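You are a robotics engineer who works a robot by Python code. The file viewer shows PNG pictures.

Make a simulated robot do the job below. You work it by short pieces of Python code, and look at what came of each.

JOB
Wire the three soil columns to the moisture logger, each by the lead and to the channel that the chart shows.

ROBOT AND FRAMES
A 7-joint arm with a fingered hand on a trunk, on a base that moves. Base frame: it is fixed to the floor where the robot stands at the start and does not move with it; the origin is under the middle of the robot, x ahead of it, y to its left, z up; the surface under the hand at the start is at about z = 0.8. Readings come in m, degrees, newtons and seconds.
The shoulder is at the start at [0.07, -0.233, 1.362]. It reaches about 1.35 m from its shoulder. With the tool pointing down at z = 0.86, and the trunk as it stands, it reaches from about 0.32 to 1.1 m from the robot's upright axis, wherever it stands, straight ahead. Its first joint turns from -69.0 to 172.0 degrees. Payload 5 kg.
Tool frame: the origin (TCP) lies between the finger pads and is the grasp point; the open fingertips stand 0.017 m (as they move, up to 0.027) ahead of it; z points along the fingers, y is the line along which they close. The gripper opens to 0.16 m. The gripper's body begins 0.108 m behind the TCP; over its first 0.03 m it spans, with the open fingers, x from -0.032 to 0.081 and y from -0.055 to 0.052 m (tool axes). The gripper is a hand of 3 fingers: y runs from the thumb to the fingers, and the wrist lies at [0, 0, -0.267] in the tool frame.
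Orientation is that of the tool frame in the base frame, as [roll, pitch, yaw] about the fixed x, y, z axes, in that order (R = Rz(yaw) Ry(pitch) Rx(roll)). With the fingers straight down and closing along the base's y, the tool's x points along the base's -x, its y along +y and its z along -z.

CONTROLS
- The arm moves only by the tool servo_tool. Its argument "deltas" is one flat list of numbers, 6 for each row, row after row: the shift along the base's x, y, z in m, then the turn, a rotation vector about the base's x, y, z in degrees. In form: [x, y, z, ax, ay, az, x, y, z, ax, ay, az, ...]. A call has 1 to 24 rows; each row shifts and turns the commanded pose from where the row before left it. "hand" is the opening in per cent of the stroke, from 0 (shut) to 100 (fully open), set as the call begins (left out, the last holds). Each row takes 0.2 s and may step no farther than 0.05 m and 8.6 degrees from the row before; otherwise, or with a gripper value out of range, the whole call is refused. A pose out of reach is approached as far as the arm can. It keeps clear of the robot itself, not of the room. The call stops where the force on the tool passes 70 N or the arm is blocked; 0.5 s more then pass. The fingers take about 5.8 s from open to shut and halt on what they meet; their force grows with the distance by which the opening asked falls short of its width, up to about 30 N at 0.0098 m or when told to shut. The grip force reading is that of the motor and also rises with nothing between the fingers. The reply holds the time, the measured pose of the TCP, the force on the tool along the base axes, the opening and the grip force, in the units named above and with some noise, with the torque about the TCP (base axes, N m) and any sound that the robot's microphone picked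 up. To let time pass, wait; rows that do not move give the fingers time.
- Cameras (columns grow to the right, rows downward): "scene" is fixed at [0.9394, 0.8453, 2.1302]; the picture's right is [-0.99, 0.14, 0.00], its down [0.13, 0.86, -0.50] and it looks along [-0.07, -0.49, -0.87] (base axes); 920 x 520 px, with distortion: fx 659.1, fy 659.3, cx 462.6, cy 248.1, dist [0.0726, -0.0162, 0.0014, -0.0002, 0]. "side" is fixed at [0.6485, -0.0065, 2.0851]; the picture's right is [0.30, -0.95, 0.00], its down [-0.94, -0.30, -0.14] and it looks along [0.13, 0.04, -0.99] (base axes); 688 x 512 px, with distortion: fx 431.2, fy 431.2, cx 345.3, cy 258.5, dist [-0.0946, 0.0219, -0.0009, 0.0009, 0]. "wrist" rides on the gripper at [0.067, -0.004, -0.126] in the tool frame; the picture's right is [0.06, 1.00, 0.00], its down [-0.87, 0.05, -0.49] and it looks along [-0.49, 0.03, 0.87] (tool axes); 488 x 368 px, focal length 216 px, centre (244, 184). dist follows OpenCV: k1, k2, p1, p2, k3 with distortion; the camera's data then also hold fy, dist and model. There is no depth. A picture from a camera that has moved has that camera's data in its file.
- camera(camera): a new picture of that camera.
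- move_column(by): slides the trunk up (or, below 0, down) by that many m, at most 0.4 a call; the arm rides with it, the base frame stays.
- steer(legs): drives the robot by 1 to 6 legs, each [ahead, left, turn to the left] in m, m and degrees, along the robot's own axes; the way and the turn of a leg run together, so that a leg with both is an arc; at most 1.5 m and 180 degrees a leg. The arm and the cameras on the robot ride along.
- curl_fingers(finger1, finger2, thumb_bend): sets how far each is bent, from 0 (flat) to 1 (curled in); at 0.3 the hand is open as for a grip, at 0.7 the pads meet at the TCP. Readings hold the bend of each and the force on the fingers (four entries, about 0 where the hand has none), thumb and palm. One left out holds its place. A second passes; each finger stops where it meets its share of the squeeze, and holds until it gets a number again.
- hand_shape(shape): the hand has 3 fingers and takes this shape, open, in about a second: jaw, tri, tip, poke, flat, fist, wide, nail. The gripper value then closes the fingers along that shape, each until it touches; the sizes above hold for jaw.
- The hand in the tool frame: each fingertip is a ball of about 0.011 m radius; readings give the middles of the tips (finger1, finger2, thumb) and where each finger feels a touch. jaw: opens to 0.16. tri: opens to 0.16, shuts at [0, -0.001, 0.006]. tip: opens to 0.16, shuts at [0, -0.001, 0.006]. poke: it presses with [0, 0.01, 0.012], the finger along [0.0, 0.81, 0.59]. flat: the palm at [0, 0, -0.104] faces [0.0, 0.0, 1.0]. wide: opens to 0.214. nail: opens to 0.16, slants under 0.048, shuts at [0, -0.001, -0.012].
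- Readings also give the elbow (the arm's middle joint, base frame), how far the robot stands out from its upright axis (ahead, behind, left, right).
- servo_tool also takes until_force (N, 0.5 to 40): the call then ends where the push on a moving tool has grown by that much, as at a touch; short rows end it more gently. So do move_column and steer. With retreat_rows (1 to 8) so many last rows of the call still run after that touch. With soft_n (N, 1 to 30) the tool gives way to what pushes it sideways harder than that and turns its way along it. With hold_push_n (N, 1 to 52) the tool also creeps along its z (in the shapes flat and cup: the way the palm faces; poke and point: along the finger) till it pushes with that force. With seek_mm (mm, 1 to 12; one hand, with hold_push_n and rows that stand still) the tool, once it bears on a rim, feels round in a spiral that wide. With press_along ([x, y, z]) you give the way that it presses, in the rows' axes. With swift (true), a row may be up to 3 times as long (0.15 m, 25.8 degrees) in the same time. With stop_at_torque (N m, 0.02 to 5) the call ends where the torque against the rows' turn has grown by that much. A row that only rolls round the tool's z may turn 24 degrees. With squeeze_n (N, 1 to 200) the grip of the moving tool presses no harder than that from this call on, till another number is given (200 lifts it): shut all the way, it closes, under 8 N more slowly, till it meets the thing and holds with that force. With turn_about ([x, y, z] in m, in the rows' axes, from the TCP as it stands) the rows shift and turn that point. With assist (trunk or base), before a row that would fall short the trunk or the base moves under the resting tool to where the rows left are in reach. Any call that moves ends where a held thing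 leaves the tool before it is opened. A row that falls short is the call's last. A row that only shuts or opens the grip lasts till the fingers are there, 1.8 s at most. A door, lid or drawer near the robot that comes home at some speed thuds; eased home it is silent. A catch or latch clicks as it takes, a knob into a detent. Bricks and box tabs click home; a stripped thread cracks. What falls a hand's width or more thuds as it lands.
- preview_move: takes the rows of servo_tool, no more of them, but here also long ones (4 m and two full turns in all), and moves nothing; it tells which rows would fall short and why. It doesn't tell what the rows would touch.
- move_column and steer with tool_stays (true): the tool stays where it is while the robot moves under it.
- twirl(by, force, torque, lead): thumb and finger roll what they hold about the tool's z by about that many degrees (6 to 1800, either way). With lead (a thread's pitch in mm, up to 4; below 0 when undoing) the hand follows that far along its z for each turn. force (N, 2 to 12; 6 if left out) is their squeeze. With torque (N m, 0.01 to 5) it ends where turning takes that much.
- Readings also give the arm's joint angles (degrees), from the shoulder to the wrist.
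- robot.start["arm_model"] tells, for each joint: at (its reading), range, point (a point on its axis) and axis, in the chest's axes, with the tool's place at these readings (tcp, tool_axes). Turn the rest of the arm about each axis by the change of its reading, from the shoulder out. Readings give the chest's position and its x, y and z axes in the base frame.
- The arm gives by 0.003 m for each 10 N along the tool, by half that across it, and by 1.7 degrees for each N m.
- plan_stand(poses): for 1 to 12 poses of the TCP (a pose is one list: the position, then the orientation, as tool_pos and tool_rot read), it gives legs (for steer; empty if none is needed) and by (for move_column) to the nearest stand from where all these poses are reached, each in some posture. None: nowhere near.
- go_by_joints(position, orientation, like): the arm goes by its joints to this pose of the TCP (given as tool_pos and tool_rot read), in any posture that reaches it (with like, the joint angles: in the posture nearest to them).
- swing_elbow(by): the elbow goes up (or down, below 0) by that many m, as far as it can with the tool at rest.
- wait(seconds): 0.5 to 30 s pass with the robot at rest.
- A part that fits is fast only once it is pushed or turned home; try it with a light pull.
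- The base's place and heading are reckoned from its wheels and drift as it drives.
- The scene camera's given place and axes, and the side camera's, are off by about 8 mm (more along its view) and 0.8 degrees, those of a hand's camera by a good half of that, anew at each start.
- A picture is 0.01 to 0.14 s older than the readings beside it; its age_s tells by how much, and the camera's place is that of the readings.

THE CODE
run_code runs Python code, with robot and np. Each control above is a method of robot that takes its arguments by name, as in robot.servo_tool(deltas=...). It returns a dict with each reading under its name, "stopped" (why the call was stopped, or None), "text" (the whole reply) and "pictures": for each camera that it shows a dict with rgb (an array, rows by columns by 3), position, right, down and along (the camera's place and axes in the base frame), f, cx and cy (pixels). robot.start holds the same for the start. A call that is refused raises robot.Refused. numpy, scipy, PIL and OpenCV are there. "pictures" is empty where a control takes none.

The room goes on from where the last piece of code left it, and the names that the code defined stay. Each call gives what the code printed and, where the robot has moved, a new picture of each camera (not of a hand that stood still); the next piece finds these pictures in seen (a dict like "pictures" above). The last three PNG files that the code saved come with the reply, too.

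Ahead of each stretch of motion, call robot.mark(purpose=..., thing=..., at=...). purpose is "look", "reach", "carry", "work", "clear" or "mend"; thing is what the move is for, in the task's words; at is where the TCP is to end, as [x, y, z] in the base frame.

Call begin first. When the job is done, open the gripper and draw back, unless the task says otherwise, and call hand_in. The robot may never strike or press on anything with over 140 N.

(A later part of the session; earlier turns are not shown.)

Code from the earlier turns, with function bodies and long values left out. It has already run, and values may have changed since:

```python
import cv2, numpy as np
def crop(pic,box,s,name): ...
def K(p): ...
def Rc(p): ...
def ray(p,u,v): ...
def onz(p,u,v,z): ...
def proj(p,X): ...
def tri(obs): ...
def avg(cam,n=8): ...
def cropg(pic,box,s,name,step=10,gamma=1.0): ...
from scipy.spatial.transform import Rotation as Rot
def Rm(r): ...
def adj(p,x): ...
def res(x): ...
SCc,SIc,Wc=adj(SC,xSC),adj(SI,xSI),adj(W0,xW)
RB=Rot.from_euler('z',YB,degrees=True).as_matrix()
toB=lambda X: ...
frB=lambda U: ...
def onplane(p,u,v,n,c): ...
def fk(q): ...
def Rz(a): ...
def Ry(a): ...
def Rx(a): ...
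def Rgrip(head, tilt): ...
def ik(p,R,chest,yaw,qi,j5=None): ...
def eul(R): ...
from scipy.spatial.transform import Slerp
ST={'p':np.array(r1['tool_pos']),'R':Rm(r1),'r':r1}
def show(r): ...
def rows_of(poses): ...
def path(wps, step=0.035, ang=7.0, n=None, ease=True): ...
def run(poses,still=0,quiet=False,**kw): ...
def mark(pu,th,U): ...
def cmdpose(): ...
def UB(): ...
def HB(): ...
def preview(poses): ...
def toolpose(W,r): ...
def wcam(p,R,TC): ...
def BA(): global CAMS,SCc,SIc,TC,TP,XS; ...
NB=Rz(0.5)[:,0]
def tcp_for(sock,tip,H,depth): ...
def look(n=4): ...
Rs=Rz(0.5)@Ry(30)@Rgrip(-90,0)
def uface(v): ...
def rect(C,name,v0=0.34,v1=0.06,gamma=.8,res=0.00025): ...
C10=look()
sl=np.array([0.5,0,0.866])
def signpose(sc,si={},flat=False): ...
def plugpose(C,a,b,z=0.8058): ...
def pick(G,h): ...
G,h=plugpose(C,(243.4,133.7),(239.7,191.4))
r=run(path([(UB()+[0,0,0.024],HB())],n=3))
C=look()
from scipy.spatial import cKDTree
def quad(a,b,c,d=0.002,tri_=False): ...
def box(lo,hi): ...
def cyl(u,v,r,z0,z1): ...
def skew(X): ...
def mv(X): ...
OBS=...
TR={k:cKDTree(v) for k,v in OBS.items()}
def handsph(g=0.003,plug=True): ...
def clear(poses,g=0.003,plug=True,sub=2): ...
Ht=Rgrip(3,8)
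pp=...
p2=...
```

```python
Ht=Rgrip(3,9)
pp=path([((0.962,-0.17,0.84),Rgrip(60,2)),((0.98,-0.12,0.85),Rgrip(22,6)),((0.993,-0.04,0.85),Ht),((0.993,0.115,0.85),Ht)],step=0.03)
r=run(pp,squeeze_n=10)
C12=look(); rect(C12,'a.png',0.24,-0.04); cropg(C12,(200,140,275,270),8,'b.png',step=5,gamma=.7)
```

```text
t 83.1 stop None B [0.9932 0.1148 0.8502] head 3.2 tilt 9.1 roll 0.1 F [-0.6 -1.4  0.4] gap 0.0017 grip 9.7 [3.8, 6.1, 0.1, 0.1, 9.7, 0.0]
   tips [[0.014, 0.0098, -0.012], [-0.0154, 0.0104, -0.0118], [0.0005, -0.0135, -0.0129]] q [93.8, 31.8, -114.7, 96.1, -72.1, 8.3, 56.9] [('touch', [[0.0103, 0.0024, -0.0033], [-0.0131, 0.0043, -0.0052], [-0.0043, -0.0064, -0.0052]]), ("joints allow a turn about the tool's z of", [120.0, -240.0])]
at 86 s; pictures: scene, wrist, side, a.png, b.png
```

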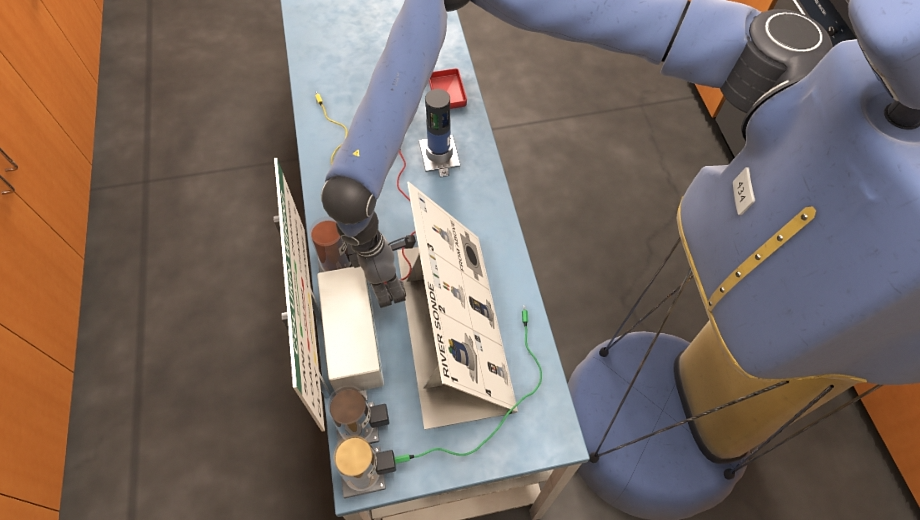

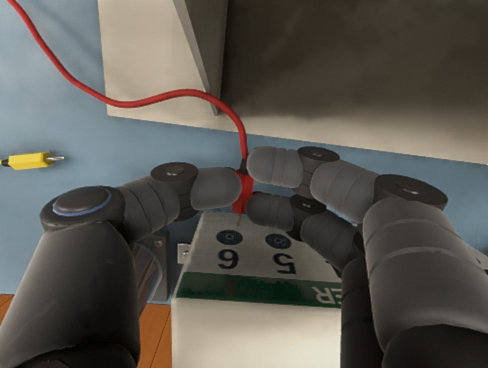

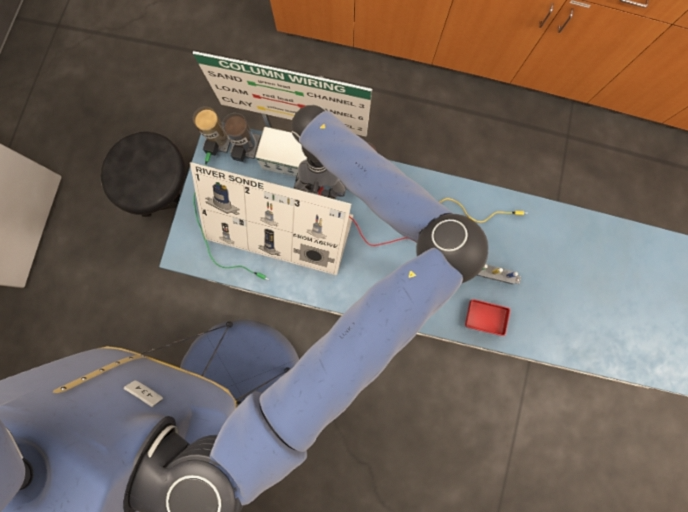

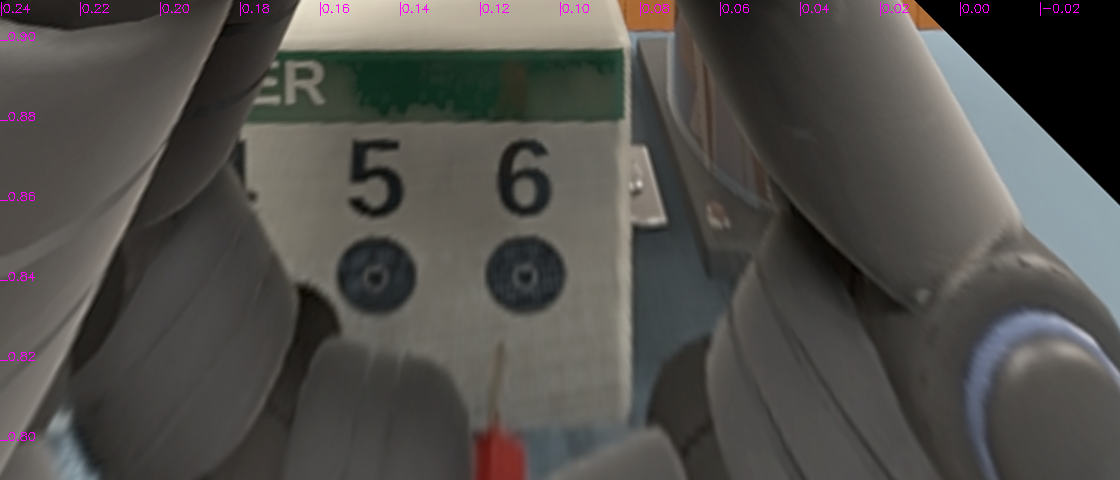

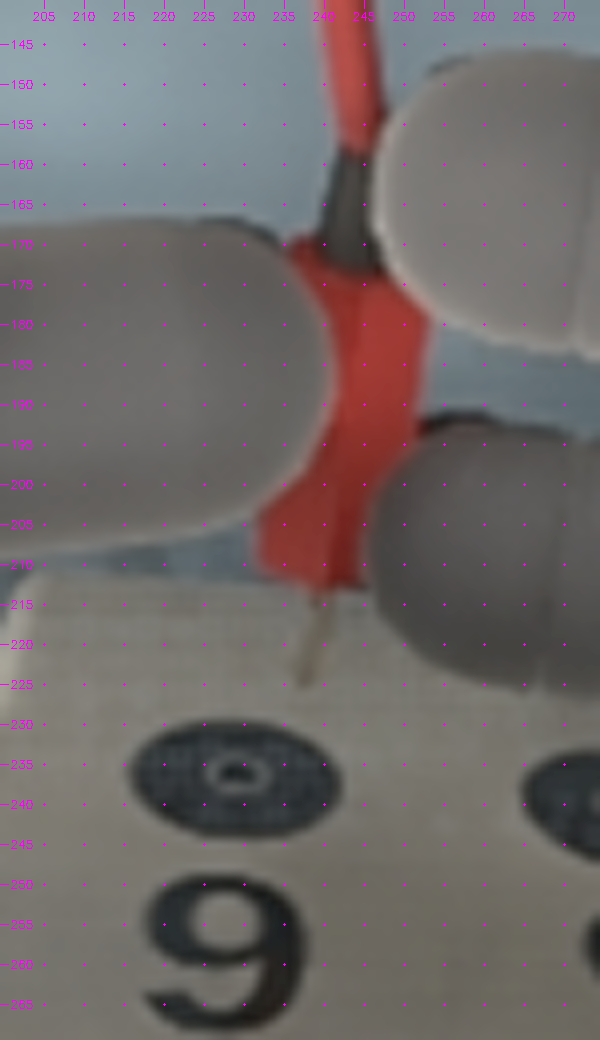

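```python
pp=path([((0.993,0.22,0.85),Ht),((0.993,0.35,0.85),Ht),((0.993,0.378,0.847),Rgrip(3,7)),((0.995,0.392,0.839),Rgrip(3,0))],step=0.026,ang=4)
print(clear(pp))
r=run(pp)
C=look(6); cropg(C,(205,145,275,260),9,'a.png',step=5,gamma=.55)
```

```text
{'sign': (0.0153, 12, [0.071, -0.004, -0.137]), 'gusset': (0.0129, 9, [0.071, -0.004, -0.137]), 'logger': (0.0116, 7, [-0.036, 0.0, -0.002]), 'columns': (0.0088, 12, [-0.036, 0.0, -0.002]), 'sandplug': (0.0288, 12, [-0.015, 0.05, -0.034])}
t 90.6 stop None B [0.9942 0.393  0.8377] head 3.2 tilt 0.1 roll 0.1 F [ 0.1  0.4 -0.5] gap 0.0015 grip 10.1 [4.1, 6.0, 0.1, 0.0, 9.7, 0.0]
   tips [[0.014, 0.0098, -0.012], [-0.0154, 0.0104, -0.0118], [0.0005, -0.0135, -0.0129]] q [91.9, 9.1, -112.9, 92.9, -67.4, 0.7, 77.0] [('touch', [[0.0097, 0.0025, -0.0031], [-0.0116, 0.0042, -0.0041], [-0.0044, -0.0058, -0.0048]]), ("joints allow a turn about the tool's z of", [100.0, -260.0])]
at 91 s; pictures: scene, wrist, side, a.png
```

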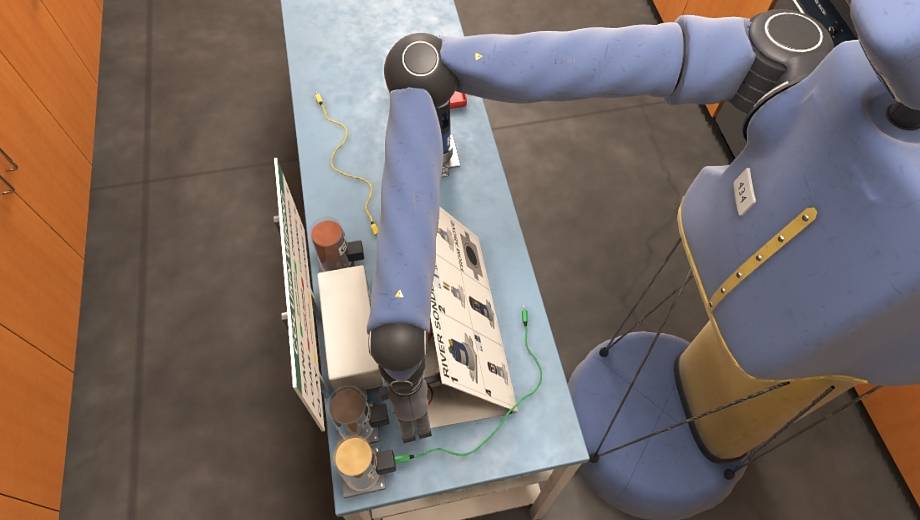

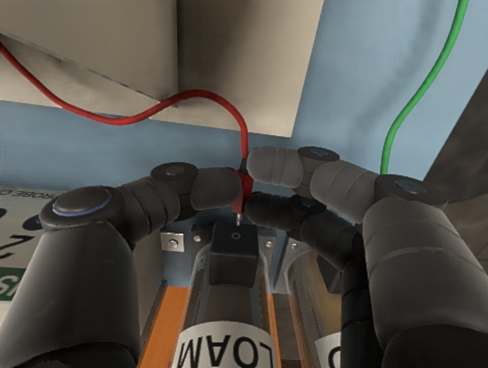

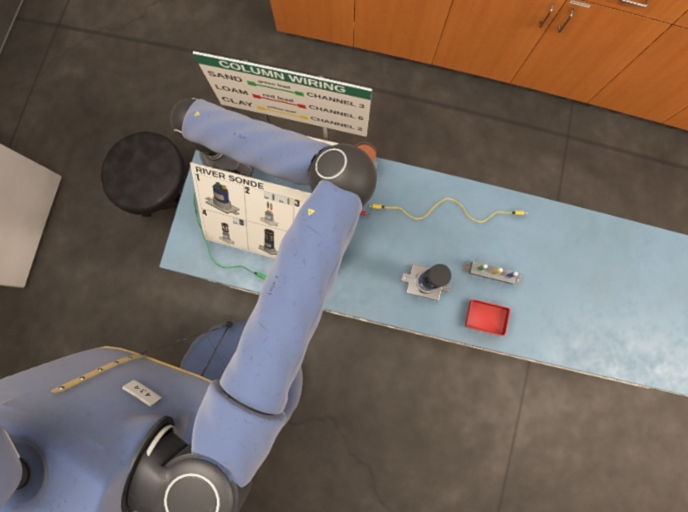

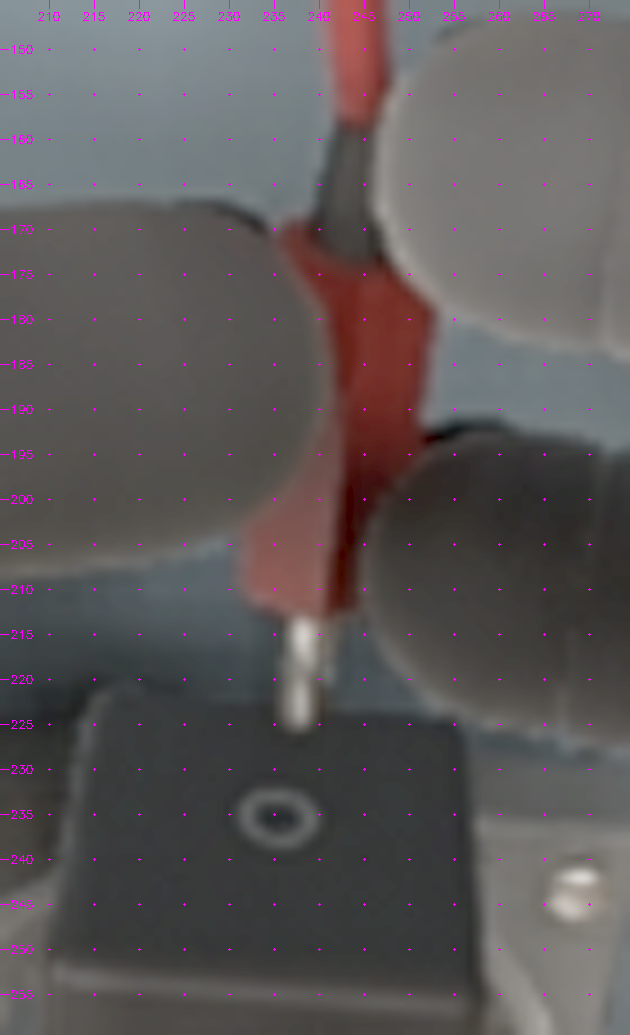

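```python
def aim(C,ring,tippx,rearpx,ztip=-0.0012):
    a=toB(onz(C,*ring,0.8400)); b=toB(onplane(C,*ring,RB[:,0],uface(a[1]))); S_=(a+b)/2
    t=onz(TC,*tippx,ztip); q=onz(TC,*rearpx,ztip); yaw=np.degrees(np.arctan2(t[1]-q[1],q[0]-t[0]))
    off=UB()-toB(C['tp'][0]); dR=(RB.T@C['tp'][1])@HB().T
    Hn=Rgrip(0.3-yaw,0); U0=tcp_for(S_,t,dR@Hn,0)+off
    print('socket',a.round(4),b.round(4),'tip',t.round(4),'yaw %.1f'%yaw,'off',off.round(4),'mouth cmd',U0.round(4))
    return S_,U0,Hn,t,off
def goin(U0,H,depth=0.0085):
    ds=[-0.003,-0.001,0.001,0.003,0.005,0.007,depth]
    return run([(frB(U0+NB*d),RB@H) for d in ds],until_force=6)
S_,U0,H,tip,off=aim(C,(235.5,235.3),(237.6,225),(244.3,171.5))
mark('work','red lead into loam column',U0+NB*0.014)
r=goin(U0,H)
C=look(); cropg(C,(210,150,275,250),10,'a.png',step=5,gamma=.55)
```

```text
socket [1.0419 0.3921 0.84  ] [1.0418 0.3921 0.8401] tip [-0.0383 -0.0032 -0.0012] yaw -2.9 off [ 0.0005 -0.0017  0.0011] mouth cmd [1.0039 0.3913 0.8401]
t 92.4 stop stopped in row 6: the force on the tool changed by as much as was asked; the commanded pose now lies on the row's line, as far along as the tool got B [1.0062 0.3935 0.8398] head 3.2 tilt 0.0 roll 0.1 F [ 0.3  0.1 -0.4] gap 0.0015 grip 10.5 [3.7, 6.1, 0.1, 0.1, 10.2, 0.0]
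   tips [[0.014, 0.0098, -0.012], [-0.0154, 0.0104, -0.0118], [0.0005, -0.0135, -0.0129]] q [92.6, 8.7, -113.6, 91.5, -66.8, 1.7, 76.2] [('touch', [[0.0106, 0.0034, -0.0026], [-0.0119, 0.0043, -0.0059], [-0.004, -0.0056, -0.0045]]), ("joints allow a turn about the tool's z of", [100.0, -260.0]), ('stopped in row 6', "the force on the tool changed by as much as was asked; the commanded pose now lies on the row's line, as far along as the tool got")]
at 92 s; pictures: scene, wrist, side, a.png
```

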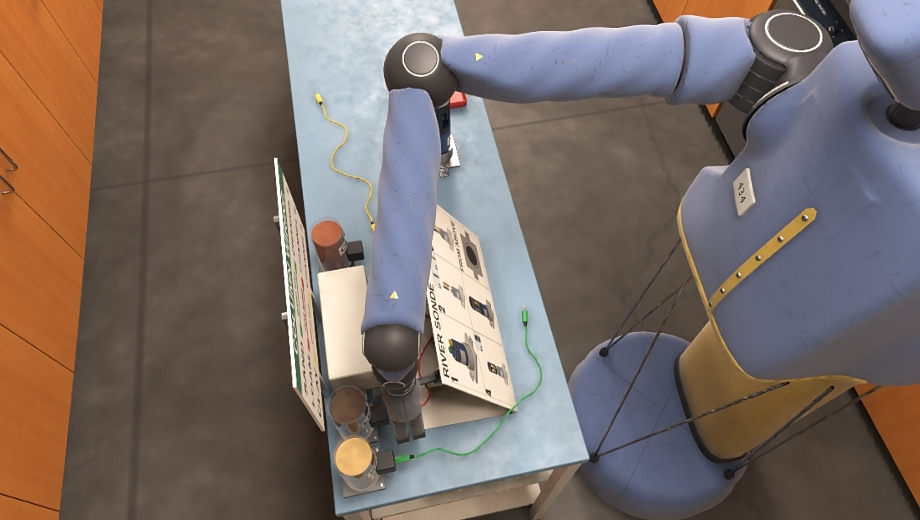

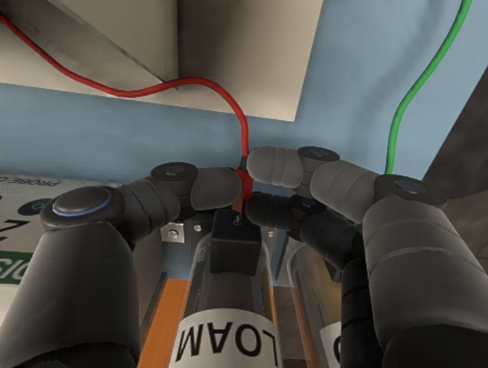

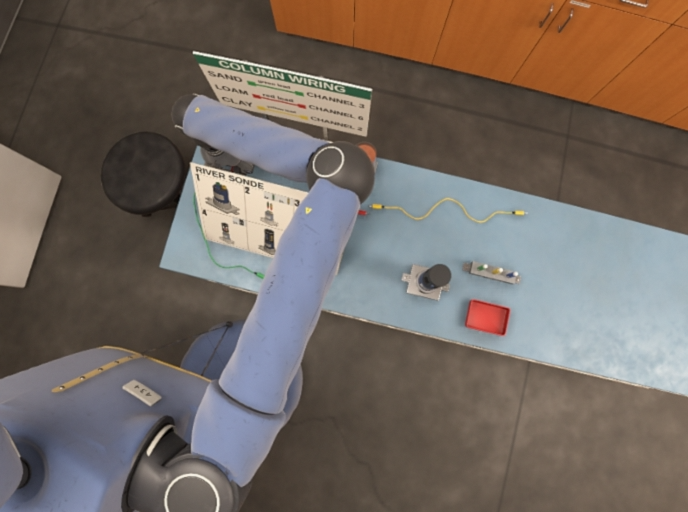

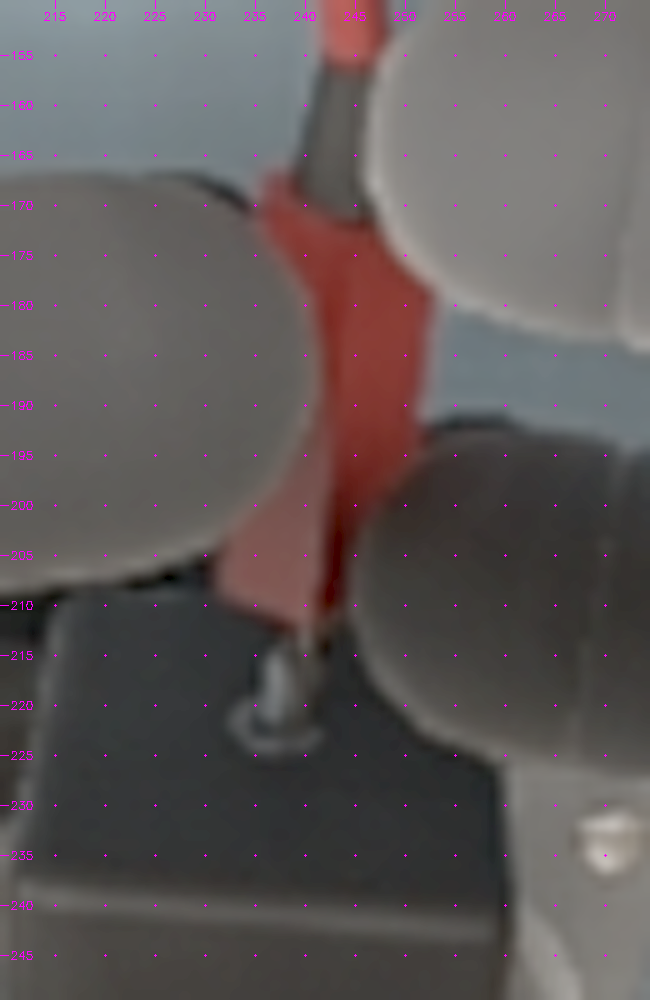

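```python
C=look(12); cropg(C,(226,200,252,230),34,'a.png',step=2,gamma=.5)
print(toB(cmdpose()),U0)
for uv in((237,221.6),): 
    X=onplane(C,*uv,RB[:,0],1.0418); print(toB(X).round(4),((X-C['tp'][0])@C['tp'][1]).round(4))
```

```text
[1.00506701 0.39147376 0.84009612] [1.00394623 0.39129027 0.840115  ]
[1.0418 0.3925 0.8403] [-0.0359 -0.0038 -0.0003]
at 92 s; pictures: scene, wrist, side, a.png
```

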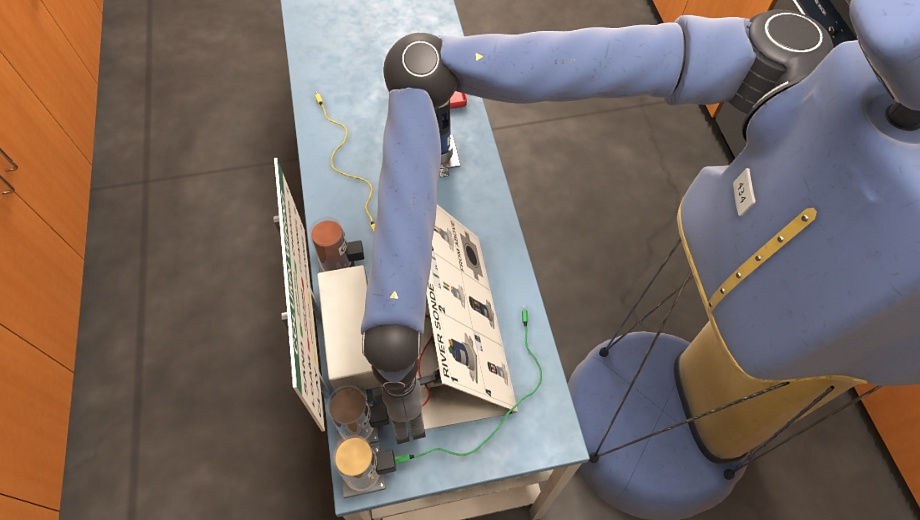

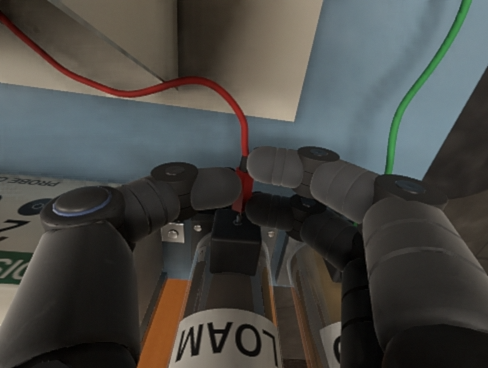

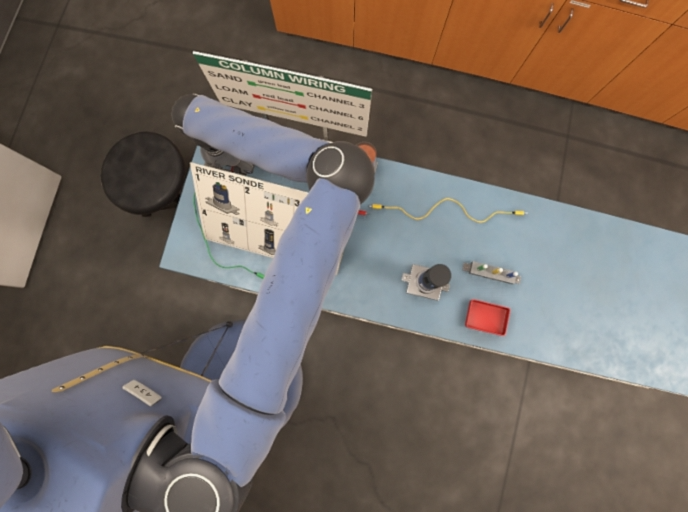

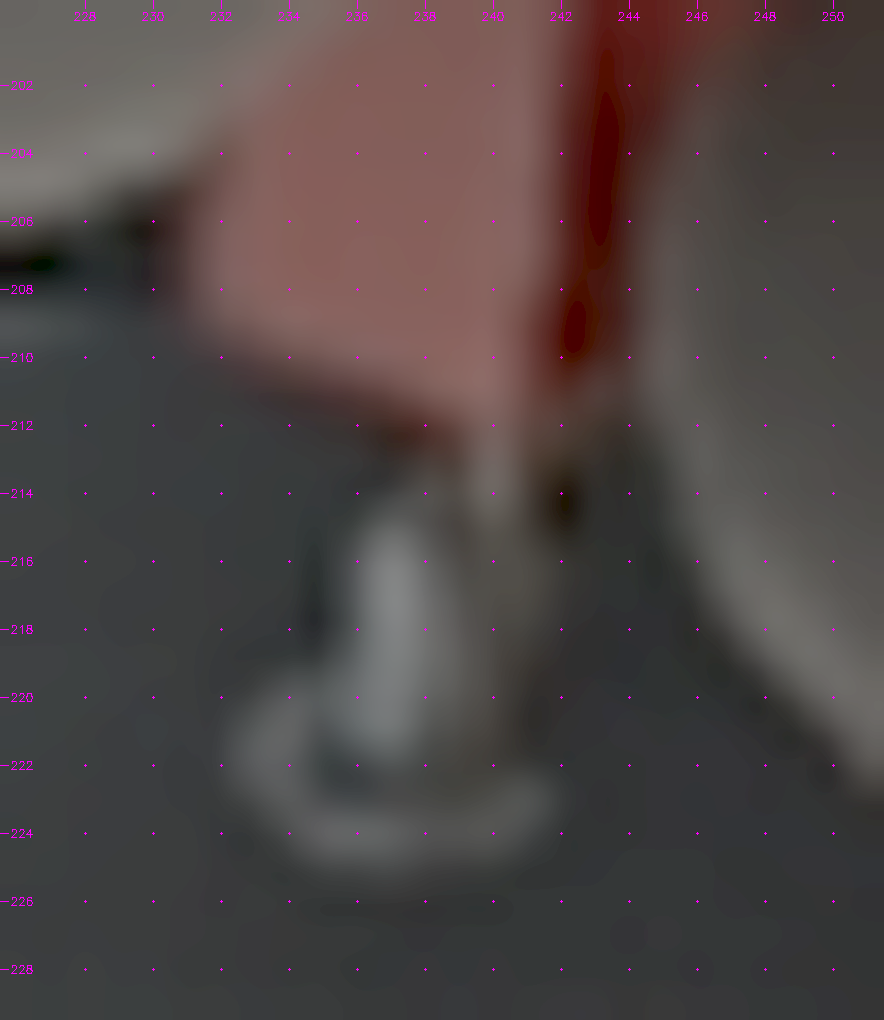

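```python
ST['R']=RB@H; ST['p']=cmdpose()
U0=np.r_[1.005,UB()[1:]+[-0.001,-0.0013]]
r=run([(frB(U0+NB*d),RB@H) for d in(-0.001,0.0005,0.002,0.004,0.006,0.008,0.009)],until_force=7)
C=look(); cropg(C,(210,150,275,250),10,'a.png',step=5,gamma=.55)
```

```text
t 94.0 stop None B [1.0117 0.3915 0.8387] head 3.3 tilt 0.2 roll 0.1 F [-3.5  0.8 -0.7] gap 0.0014 grip 9.9 [3.6, 6.4, 0.0, 0.1, 9.4, 0.0]
   tips [[0.014, 0.0098, -0.012], [-0.0155, 0.0115, -0.0114], [0.0005, -0.0135, -0.0129]] q [92.4, 8.5, -113.6, 90.2, -66.8, 2.2, 75.0] [('touch', [[0.01, 0.0014, -0.0028], [-0.0131, 0.0038, -0.0044], [-0.0024, -0.0062, -0.0049]]), ("joints allow a turn about the tool's z of", [100.0, -260.0])]
at 94 s; pictures: scene, wrist, side, a.png
```

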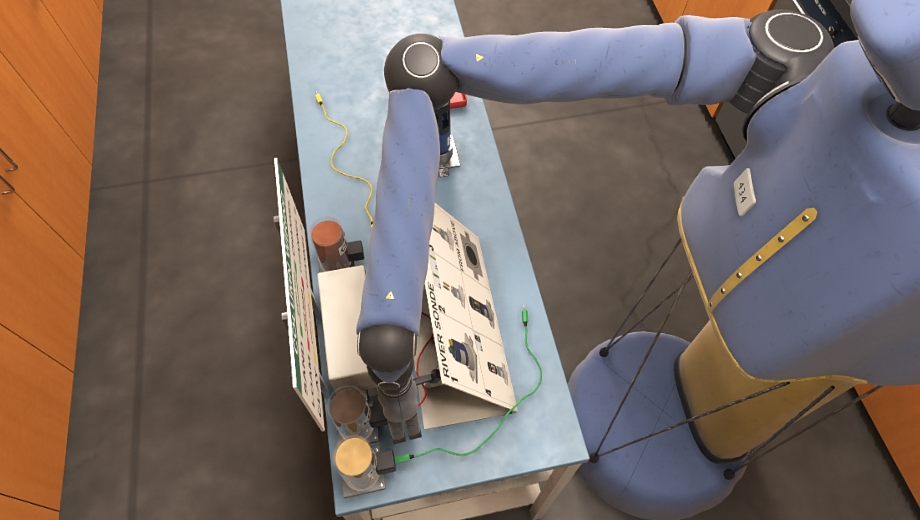

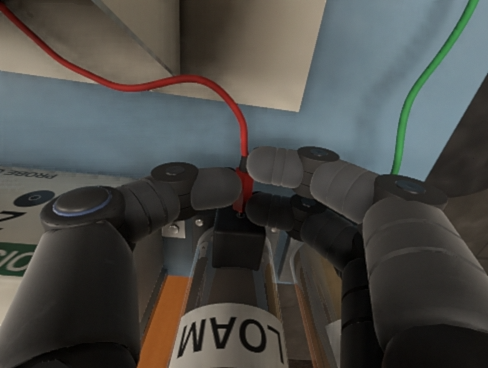

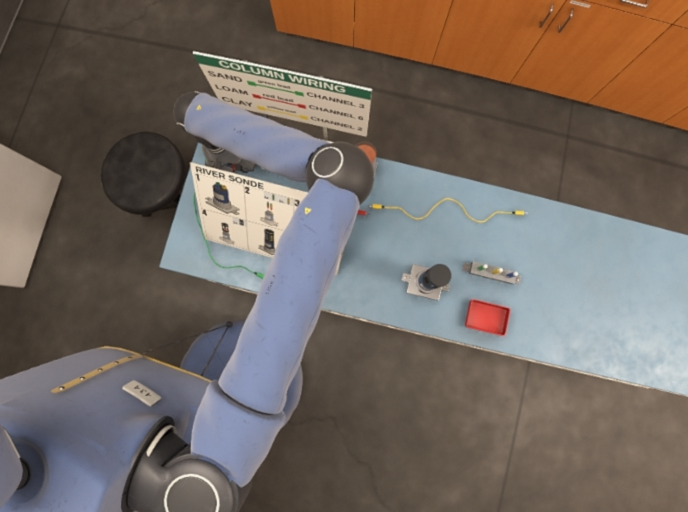

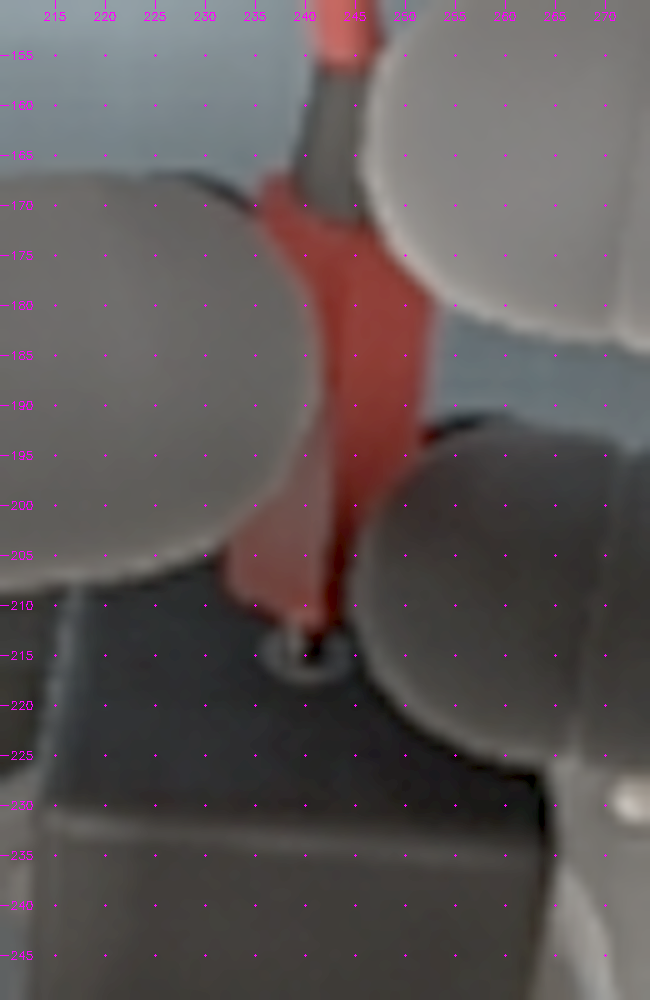

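```python
def home(H2=None,back=0.0145,dz=-0.0102,dv=-0.0005,opening=9,push=0.011):
    H2=Rgrip(1.5,0) if H2 is None else H2
    U=UB()
    run([],still=1,hand=opening,quiet=True)
    run(path([(U-NB*back+[0,dv,dz],H2)],n=2),quiet=True)
    r=run([],still=2,hand=0,squeeze_n=10)
    C=look(); cropg(C,(210,150,275,250),8,'a.png',step=5,gamma=.55)
    U=UB()
    r=run([(frB(U+NB*d),RB@H2) for d in np.linspace(0.0015,push,7)],until_force=16)
    if r['stopped']: ST['R']=RB@H2; ST['p']=cmdpose()
    if r.get('heard'):
        F=-toB(r['contact_force'])[0]; d=(F+2.2)/2.4*0.001; U=UB()
        r2=run([(frB(U-NB*d*s),RB@H2) for s in(.5,1)],still=3)
    C=look(); cropg(C,(210,150,275,250),8,'b.png',step=5,gamma=.55)
    return r
r=run([(frB(UB()+NB*0.0025),RB@H)])
r=home()
```

```text
t 94.5 stop None B [1.0136 0.3903 0.8381] head 3.3 tilt 0.2 roll 0.1 F [-5.5 -0.2 -1.2] gap 0.0014 grip 10.3 [3.5, 6.2, 0.0, 0.1, 9.5, 0.0]
   tips [[0.014, 0.0098, -0.012], [-0.0155, 0.0115, -0.0114], [0.0005, -0.0135, -0.0129]] q [92.4, 8.5, -113.6, 90.0, -66.8, 2.4, 74.8] [('touch', [[0.0114, 0.0026, -0.0045], [-0.0133, 0.0037, -0.0047], [-0.0044, -0.0057, -0.0051]]), ("joints allow a turn about the tool's z of", [100.0, -260.0])]
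t 98.9 stop None B [1.0028 0.3903 0.8281] head 1.9 tilt 0.2 roll 0.1 F [-0.6  0.2  0.8] gap 0.0048 grip 6.2 [0.1, 3.2, 0.1, 0.0, 4.2, 0.1]
   tips [[0.0149, 0.009, -0.0119], [-0.0155, 0.015, -0.0116], [-0.0007, -0.0153, -0.013]] q [91.5, 9.0, -113.5, 91.4, -66.7, 0.9, 77.1] [('mean force', [-0.34, 0.04, 0.05]), ('touch', [None, [-0.0149, 0.007, -0.0143], [-0.0045, -0.0059, -0.0135]]), ("joints allow a turn about the tool's z of", [100.0, -260.0])]
t 100.5 stop None B [1.01   0.3898 0.8279] head 1.9 tilt 0.1 roll 0.1 F [-12.   -0.6   0. ] gap 0.0042 grip 10.5 [0.7, 5.9, 0.0, 0.0, 10.2, 0.1]
   tips [[0.0151, 0.008, -0.0128], [-0.0155, 0.015, -0.0116], [-0.0001, -0.0147, -0.0137]] q [91.4, 8.7, -113.6, 90.1, -66.7, 1.2, 76.1] [('touch', [[0.0072, 0.005, -0.0134], [-0.015, 0.0074, -0.014], [-0.0019, -0.0048, -0.0137]]), ("joints allow a turn about the tool's z of", [100.0, -260.0]), ('heard', 'snap')]
t 101.6 stop None B [1.008  0.3907 0.8294] head 1.8 tilt 0.2 roll 0.1 F [ 1.3 -0.4  0.2] gap 0.0041 grip 10.3 [0.1, 5.8, 0.0, 0.0, 9.0, 0.0]
   tips [[0.0151, 0.008, -0.0128], [-0.0155, 0.015, -0.0116], [-0.0001, -0.0147, -0.0137]] q [91.4, 8.8, -113.4, 90.4, -66.8, 1.1, 76.4] [('mean force', [0.03, -0.75, 0.34]), ('touch', [None, [-0.0146, 0.0081, -0.0142], [-0.0028, -0.0056, -0.0138]]), ("joints allow a turn about the tool's z of", [100.0, -260.0])]
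at 102 s; pictures: scene, wrist, side, a.png, b.png
```

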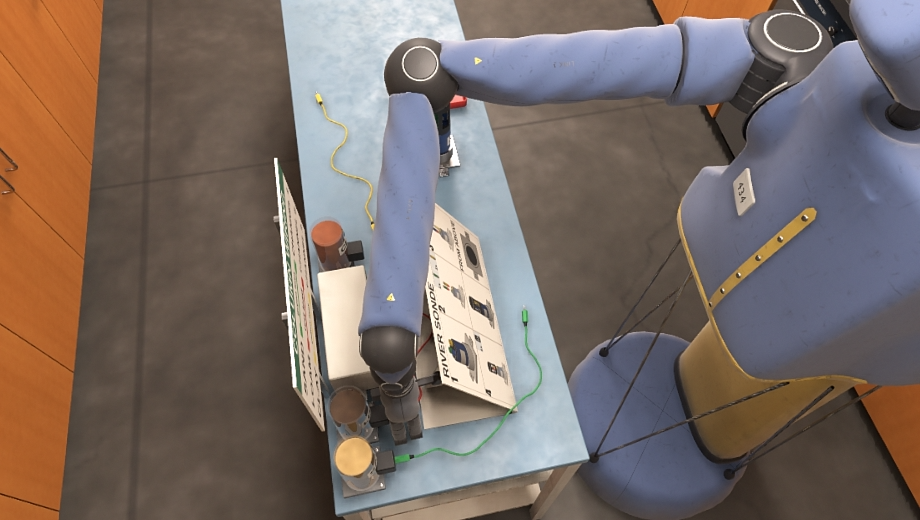

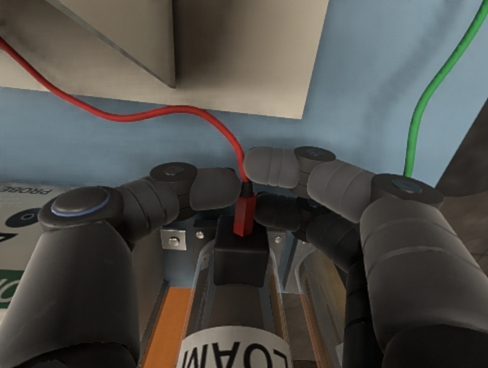

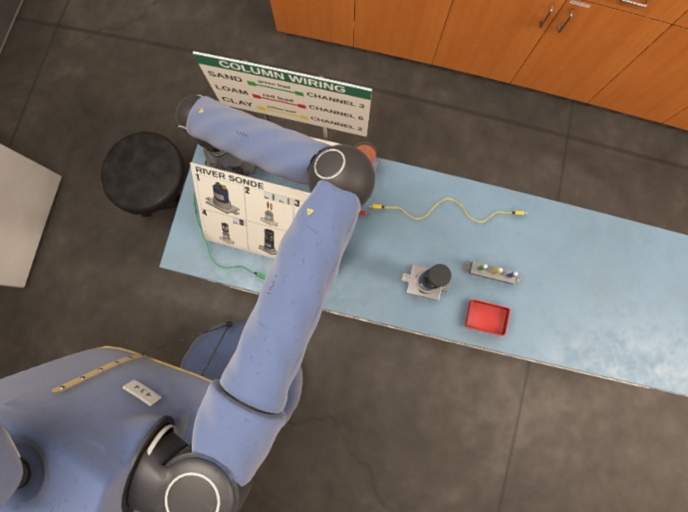

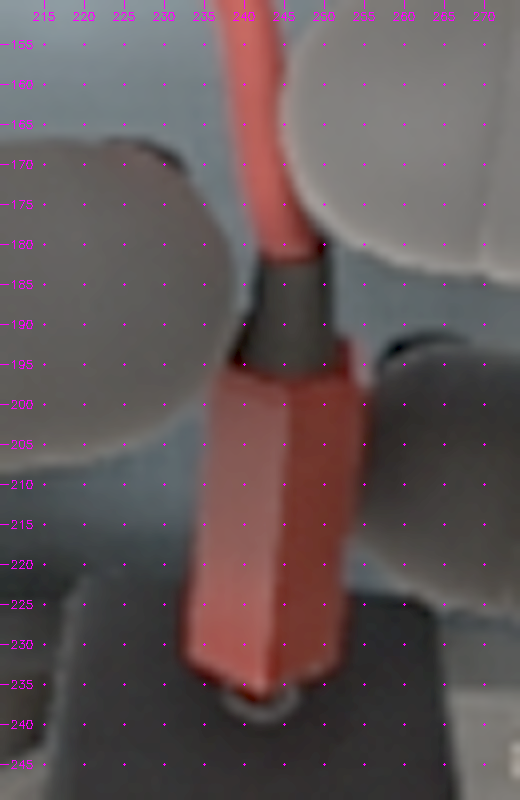

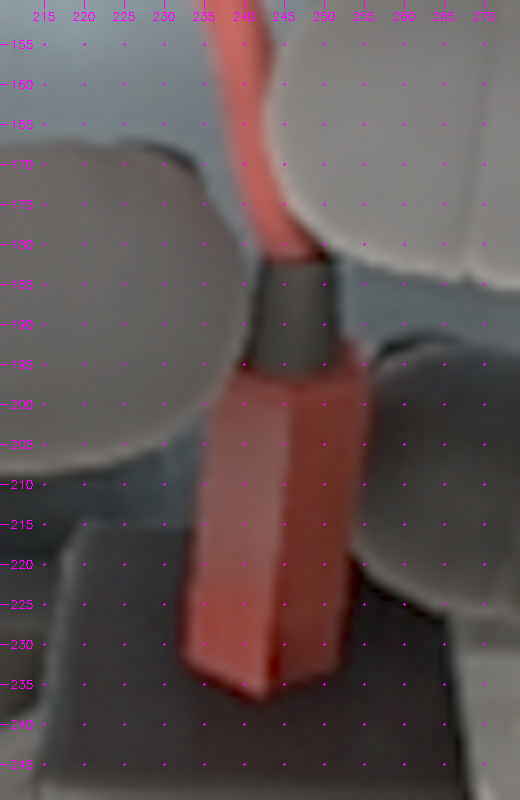

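```python
r=run([(frB(UB()-NB*0.001),ST['R'])],still=3)
C=look(2); cropg(C,(210,150,275,250),6,'c.png',step=5,gamma=.55)
if toB(r['mean force'])[0]>1.2:
    mark('clear','red lead',(1.0,0.385,0.86))
    run([],still=1,hand=11,quiet=True)
    Ht=Rgrip(0.5,9)
    pp=path([(UB()+[-0.001,0,0.022],Rgrip(1,3)),((1.0,0.37,0.866),Ht),((0.999,0.2,0.87),Ht),((0.997,0.03,0.872),Rgrip(-3,8)),((0.99,-0.025,0.875),Rgrip(-25,4))],step=0.033,ang=5)
    print(len(pp),clear(pp,g=0.02,plug=False))
    mark('reach','red lead',(0.985,-0.02,0.80))
    r=run(pp,hand=13.5)
    C=look(); cropg(C,(110,60,370,300),4.5,'a.png',step=10,gamma=.8); S=avg('scene',4); cropg(S,(340,200,440,300),9,'b.png')
```

```text
t 102.5 stop None B [1.0087 0.3902 0.829 ] head 1.8 tilt 0.3 roll 0.1 F [5.2 0.9 0.3] gap 0.0037 grip 9.7 [0.0, 5.9, 0.0, 0.1, 7.4, 0.0]
   tips [[0.0151, 0.008, -0.0128], [-0.0155, 0.015, -0.0116], [-0.0001, -0.0147, -0.0137]] q [91.4, 8.9, -113.3, 90.6, -66.9, 1.2, 76.5] [('mean force', [5.35, 0.89, -0.01]), ('touch', [None, [-0.0152, 0.0067, -0.0137], [-0.0047, -0.0058, -0.0134]]), ("joints allow a turn about the tool's z of", [100.0, -260.0])]
18 {'sign': (0.0086, 17, [0.071, -0.004, -0.137]), 'gusset': (0.0247, 3, [0.071, -0.004, -0.137]), 'logger': (0.0097, 6, [-0.015, 0.063, -0.042]), 'columns': (0.0103, 0, [-0.015, 0.02, -0.012]), 'sandplug': (0.0263, 0, [-0.015, 0.056, -0.034])}
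t 108.3 stop None B [ 0.9905 -0.0252  0.8757] head -25.0 tilt 4.0 roll 0.1 F [ 0.2  0.4 -0.2] gap 0.0215 grip 0.0 [0.1, 0.1, 0.0, 0.0, 0.1, 0.0]
   tips [[0.0148, 0.0208, -0.0119], [-0.0151, 0.0216, -0.012], [-0.0005, -0.0228, -0.0122]] q [97.5, 45.9, -116.8, 100.1, -69.0, 5.0, 74.8] [("joints allow a turn about the tool's z of", [100.0, -250.0])]
at 108 s; pictures: scene, wrist, side, c.png, a.png, b.png
```

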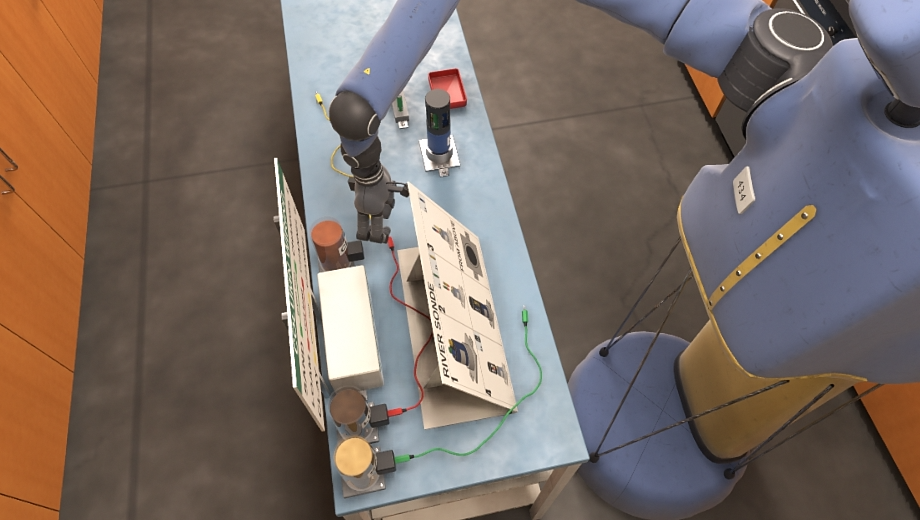

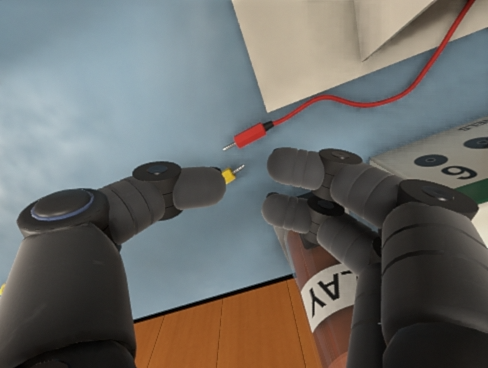

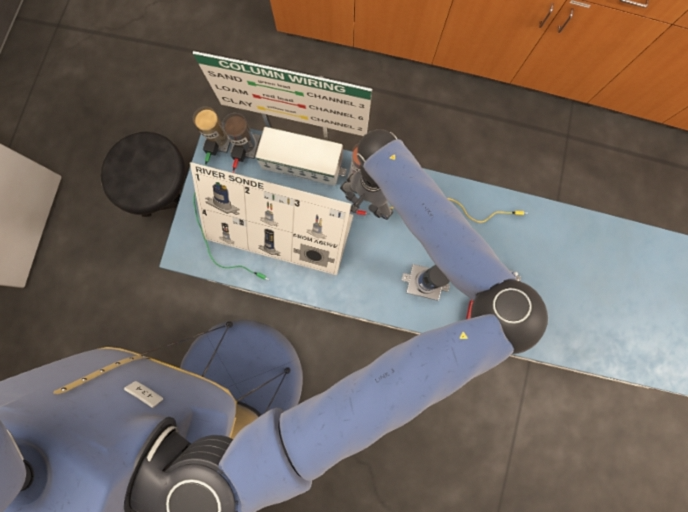

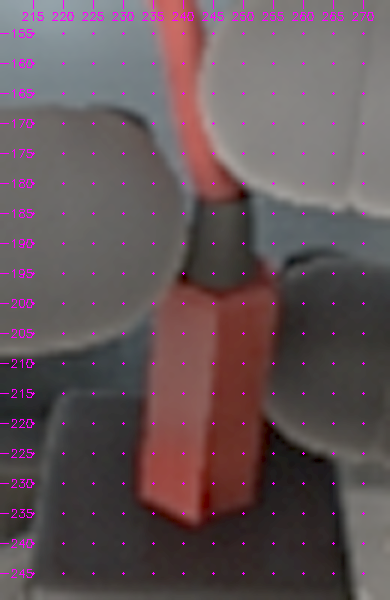

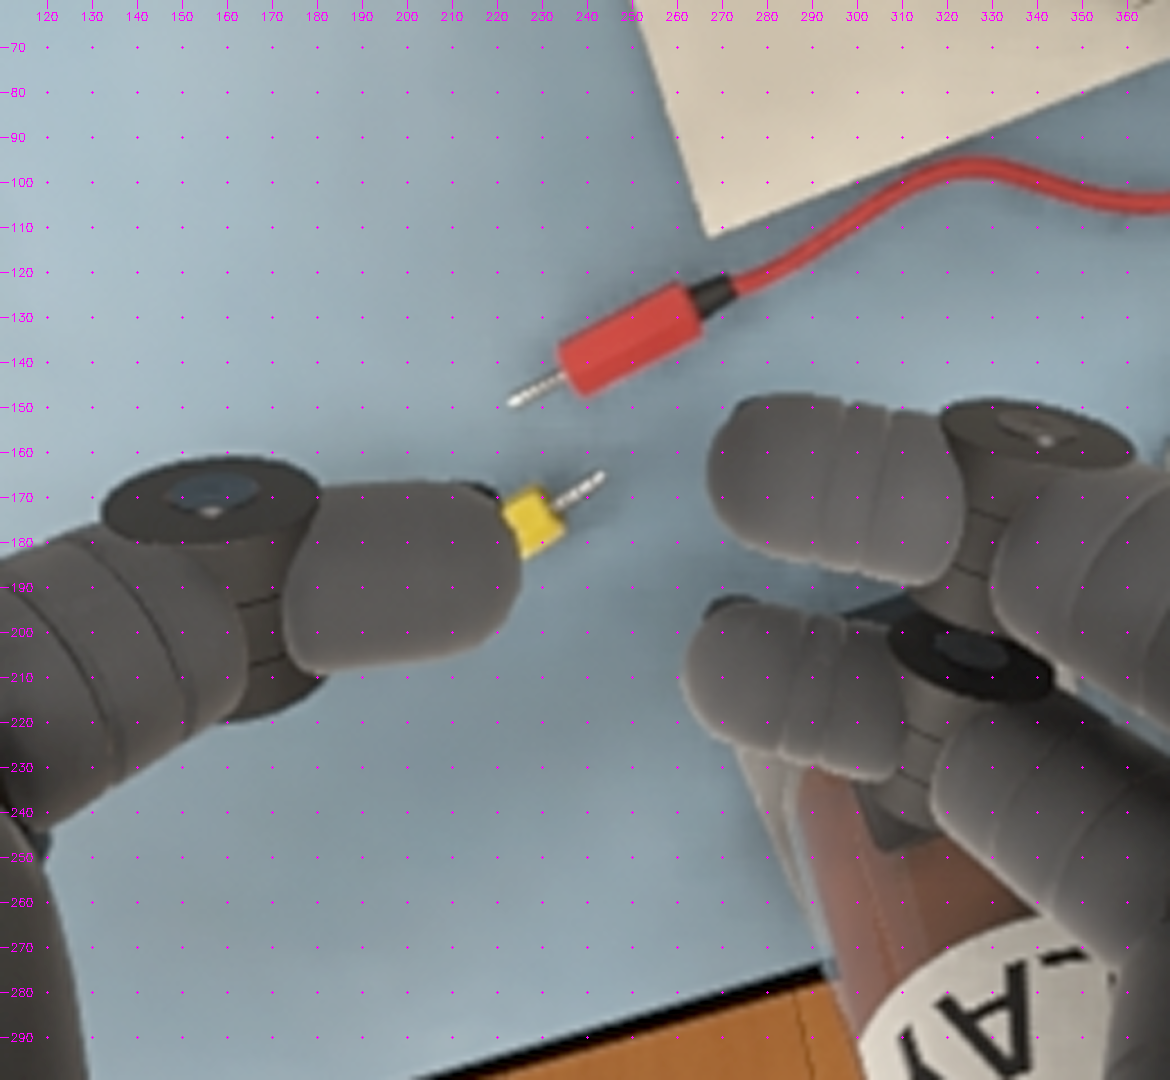

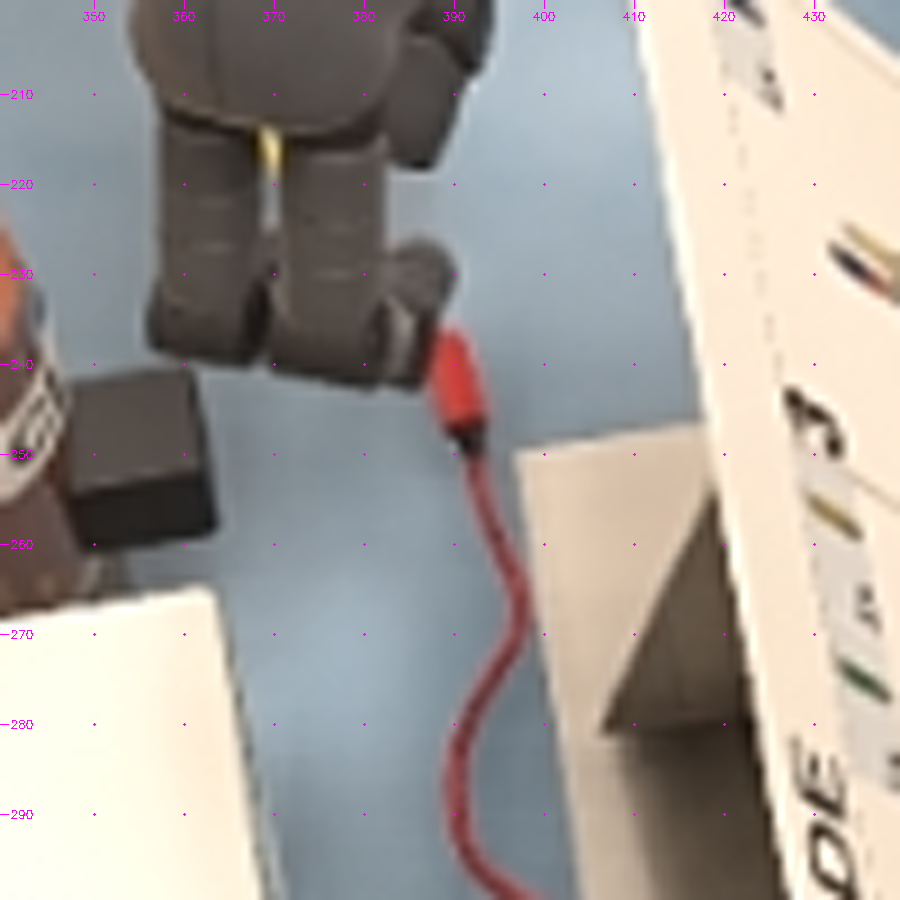

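```python
G,h=plugpose(C,(272.7,122.8),(222,149.5)); print(G,h)
yt=toB(onz(C,244,164.8,.8058)); yf=toB(onz(C,232.3,172.5,.8058)); print('yellow',yt,yf,'corner',toB(onz(C,267,112.5,.802)))
C13=C
for uv,x in(((330,150),.027),((400,184),.029),((414,160),.027),((452,198),.029),((178,170),.013),((90,200),.016)): print(onplane(TC,*uv,np.array([1.,0,0]),x).round(4))
OBS['yellow']=np.vstack([box((1.006,-.085,.8),(1.02,-.046,.812)),[yt+(yf-yt)*s+[-.0017,0,0] for s in np.linspace(0,1,10)]]); TR['yellow']=cKDTree(OBS['yellow'])
cropg(C10,(260,120,488,300),4,'a.png',gamma=.6)
```

```text
boot [0.979  0.0069 0.8058] tip [ 0.9847 -0.0448  0.8058] len 0.0520 head -83.6
[ 0.98090612 -0.01048542  0.8058    ] -83.62134294857985
yellow [ 1.00644627 -0.03122456  0.8058    ] [ 1.00969247 -0.04482017  0.8058    ] corner [0.96941743 0.00524094 0.802     ]
[ 0.027   0.0426 -0.015 ]
[ 0.029   0.0546 -0.0534]
[ 0.027   0.0825 -0.0225]
[ 0.029   0.0672 -0.0616]
[ 0.013  -0.0365 -0.0201]
[ 0.016  -0.0598 -0.055 ]
at 108 s; pictures: a.png
```

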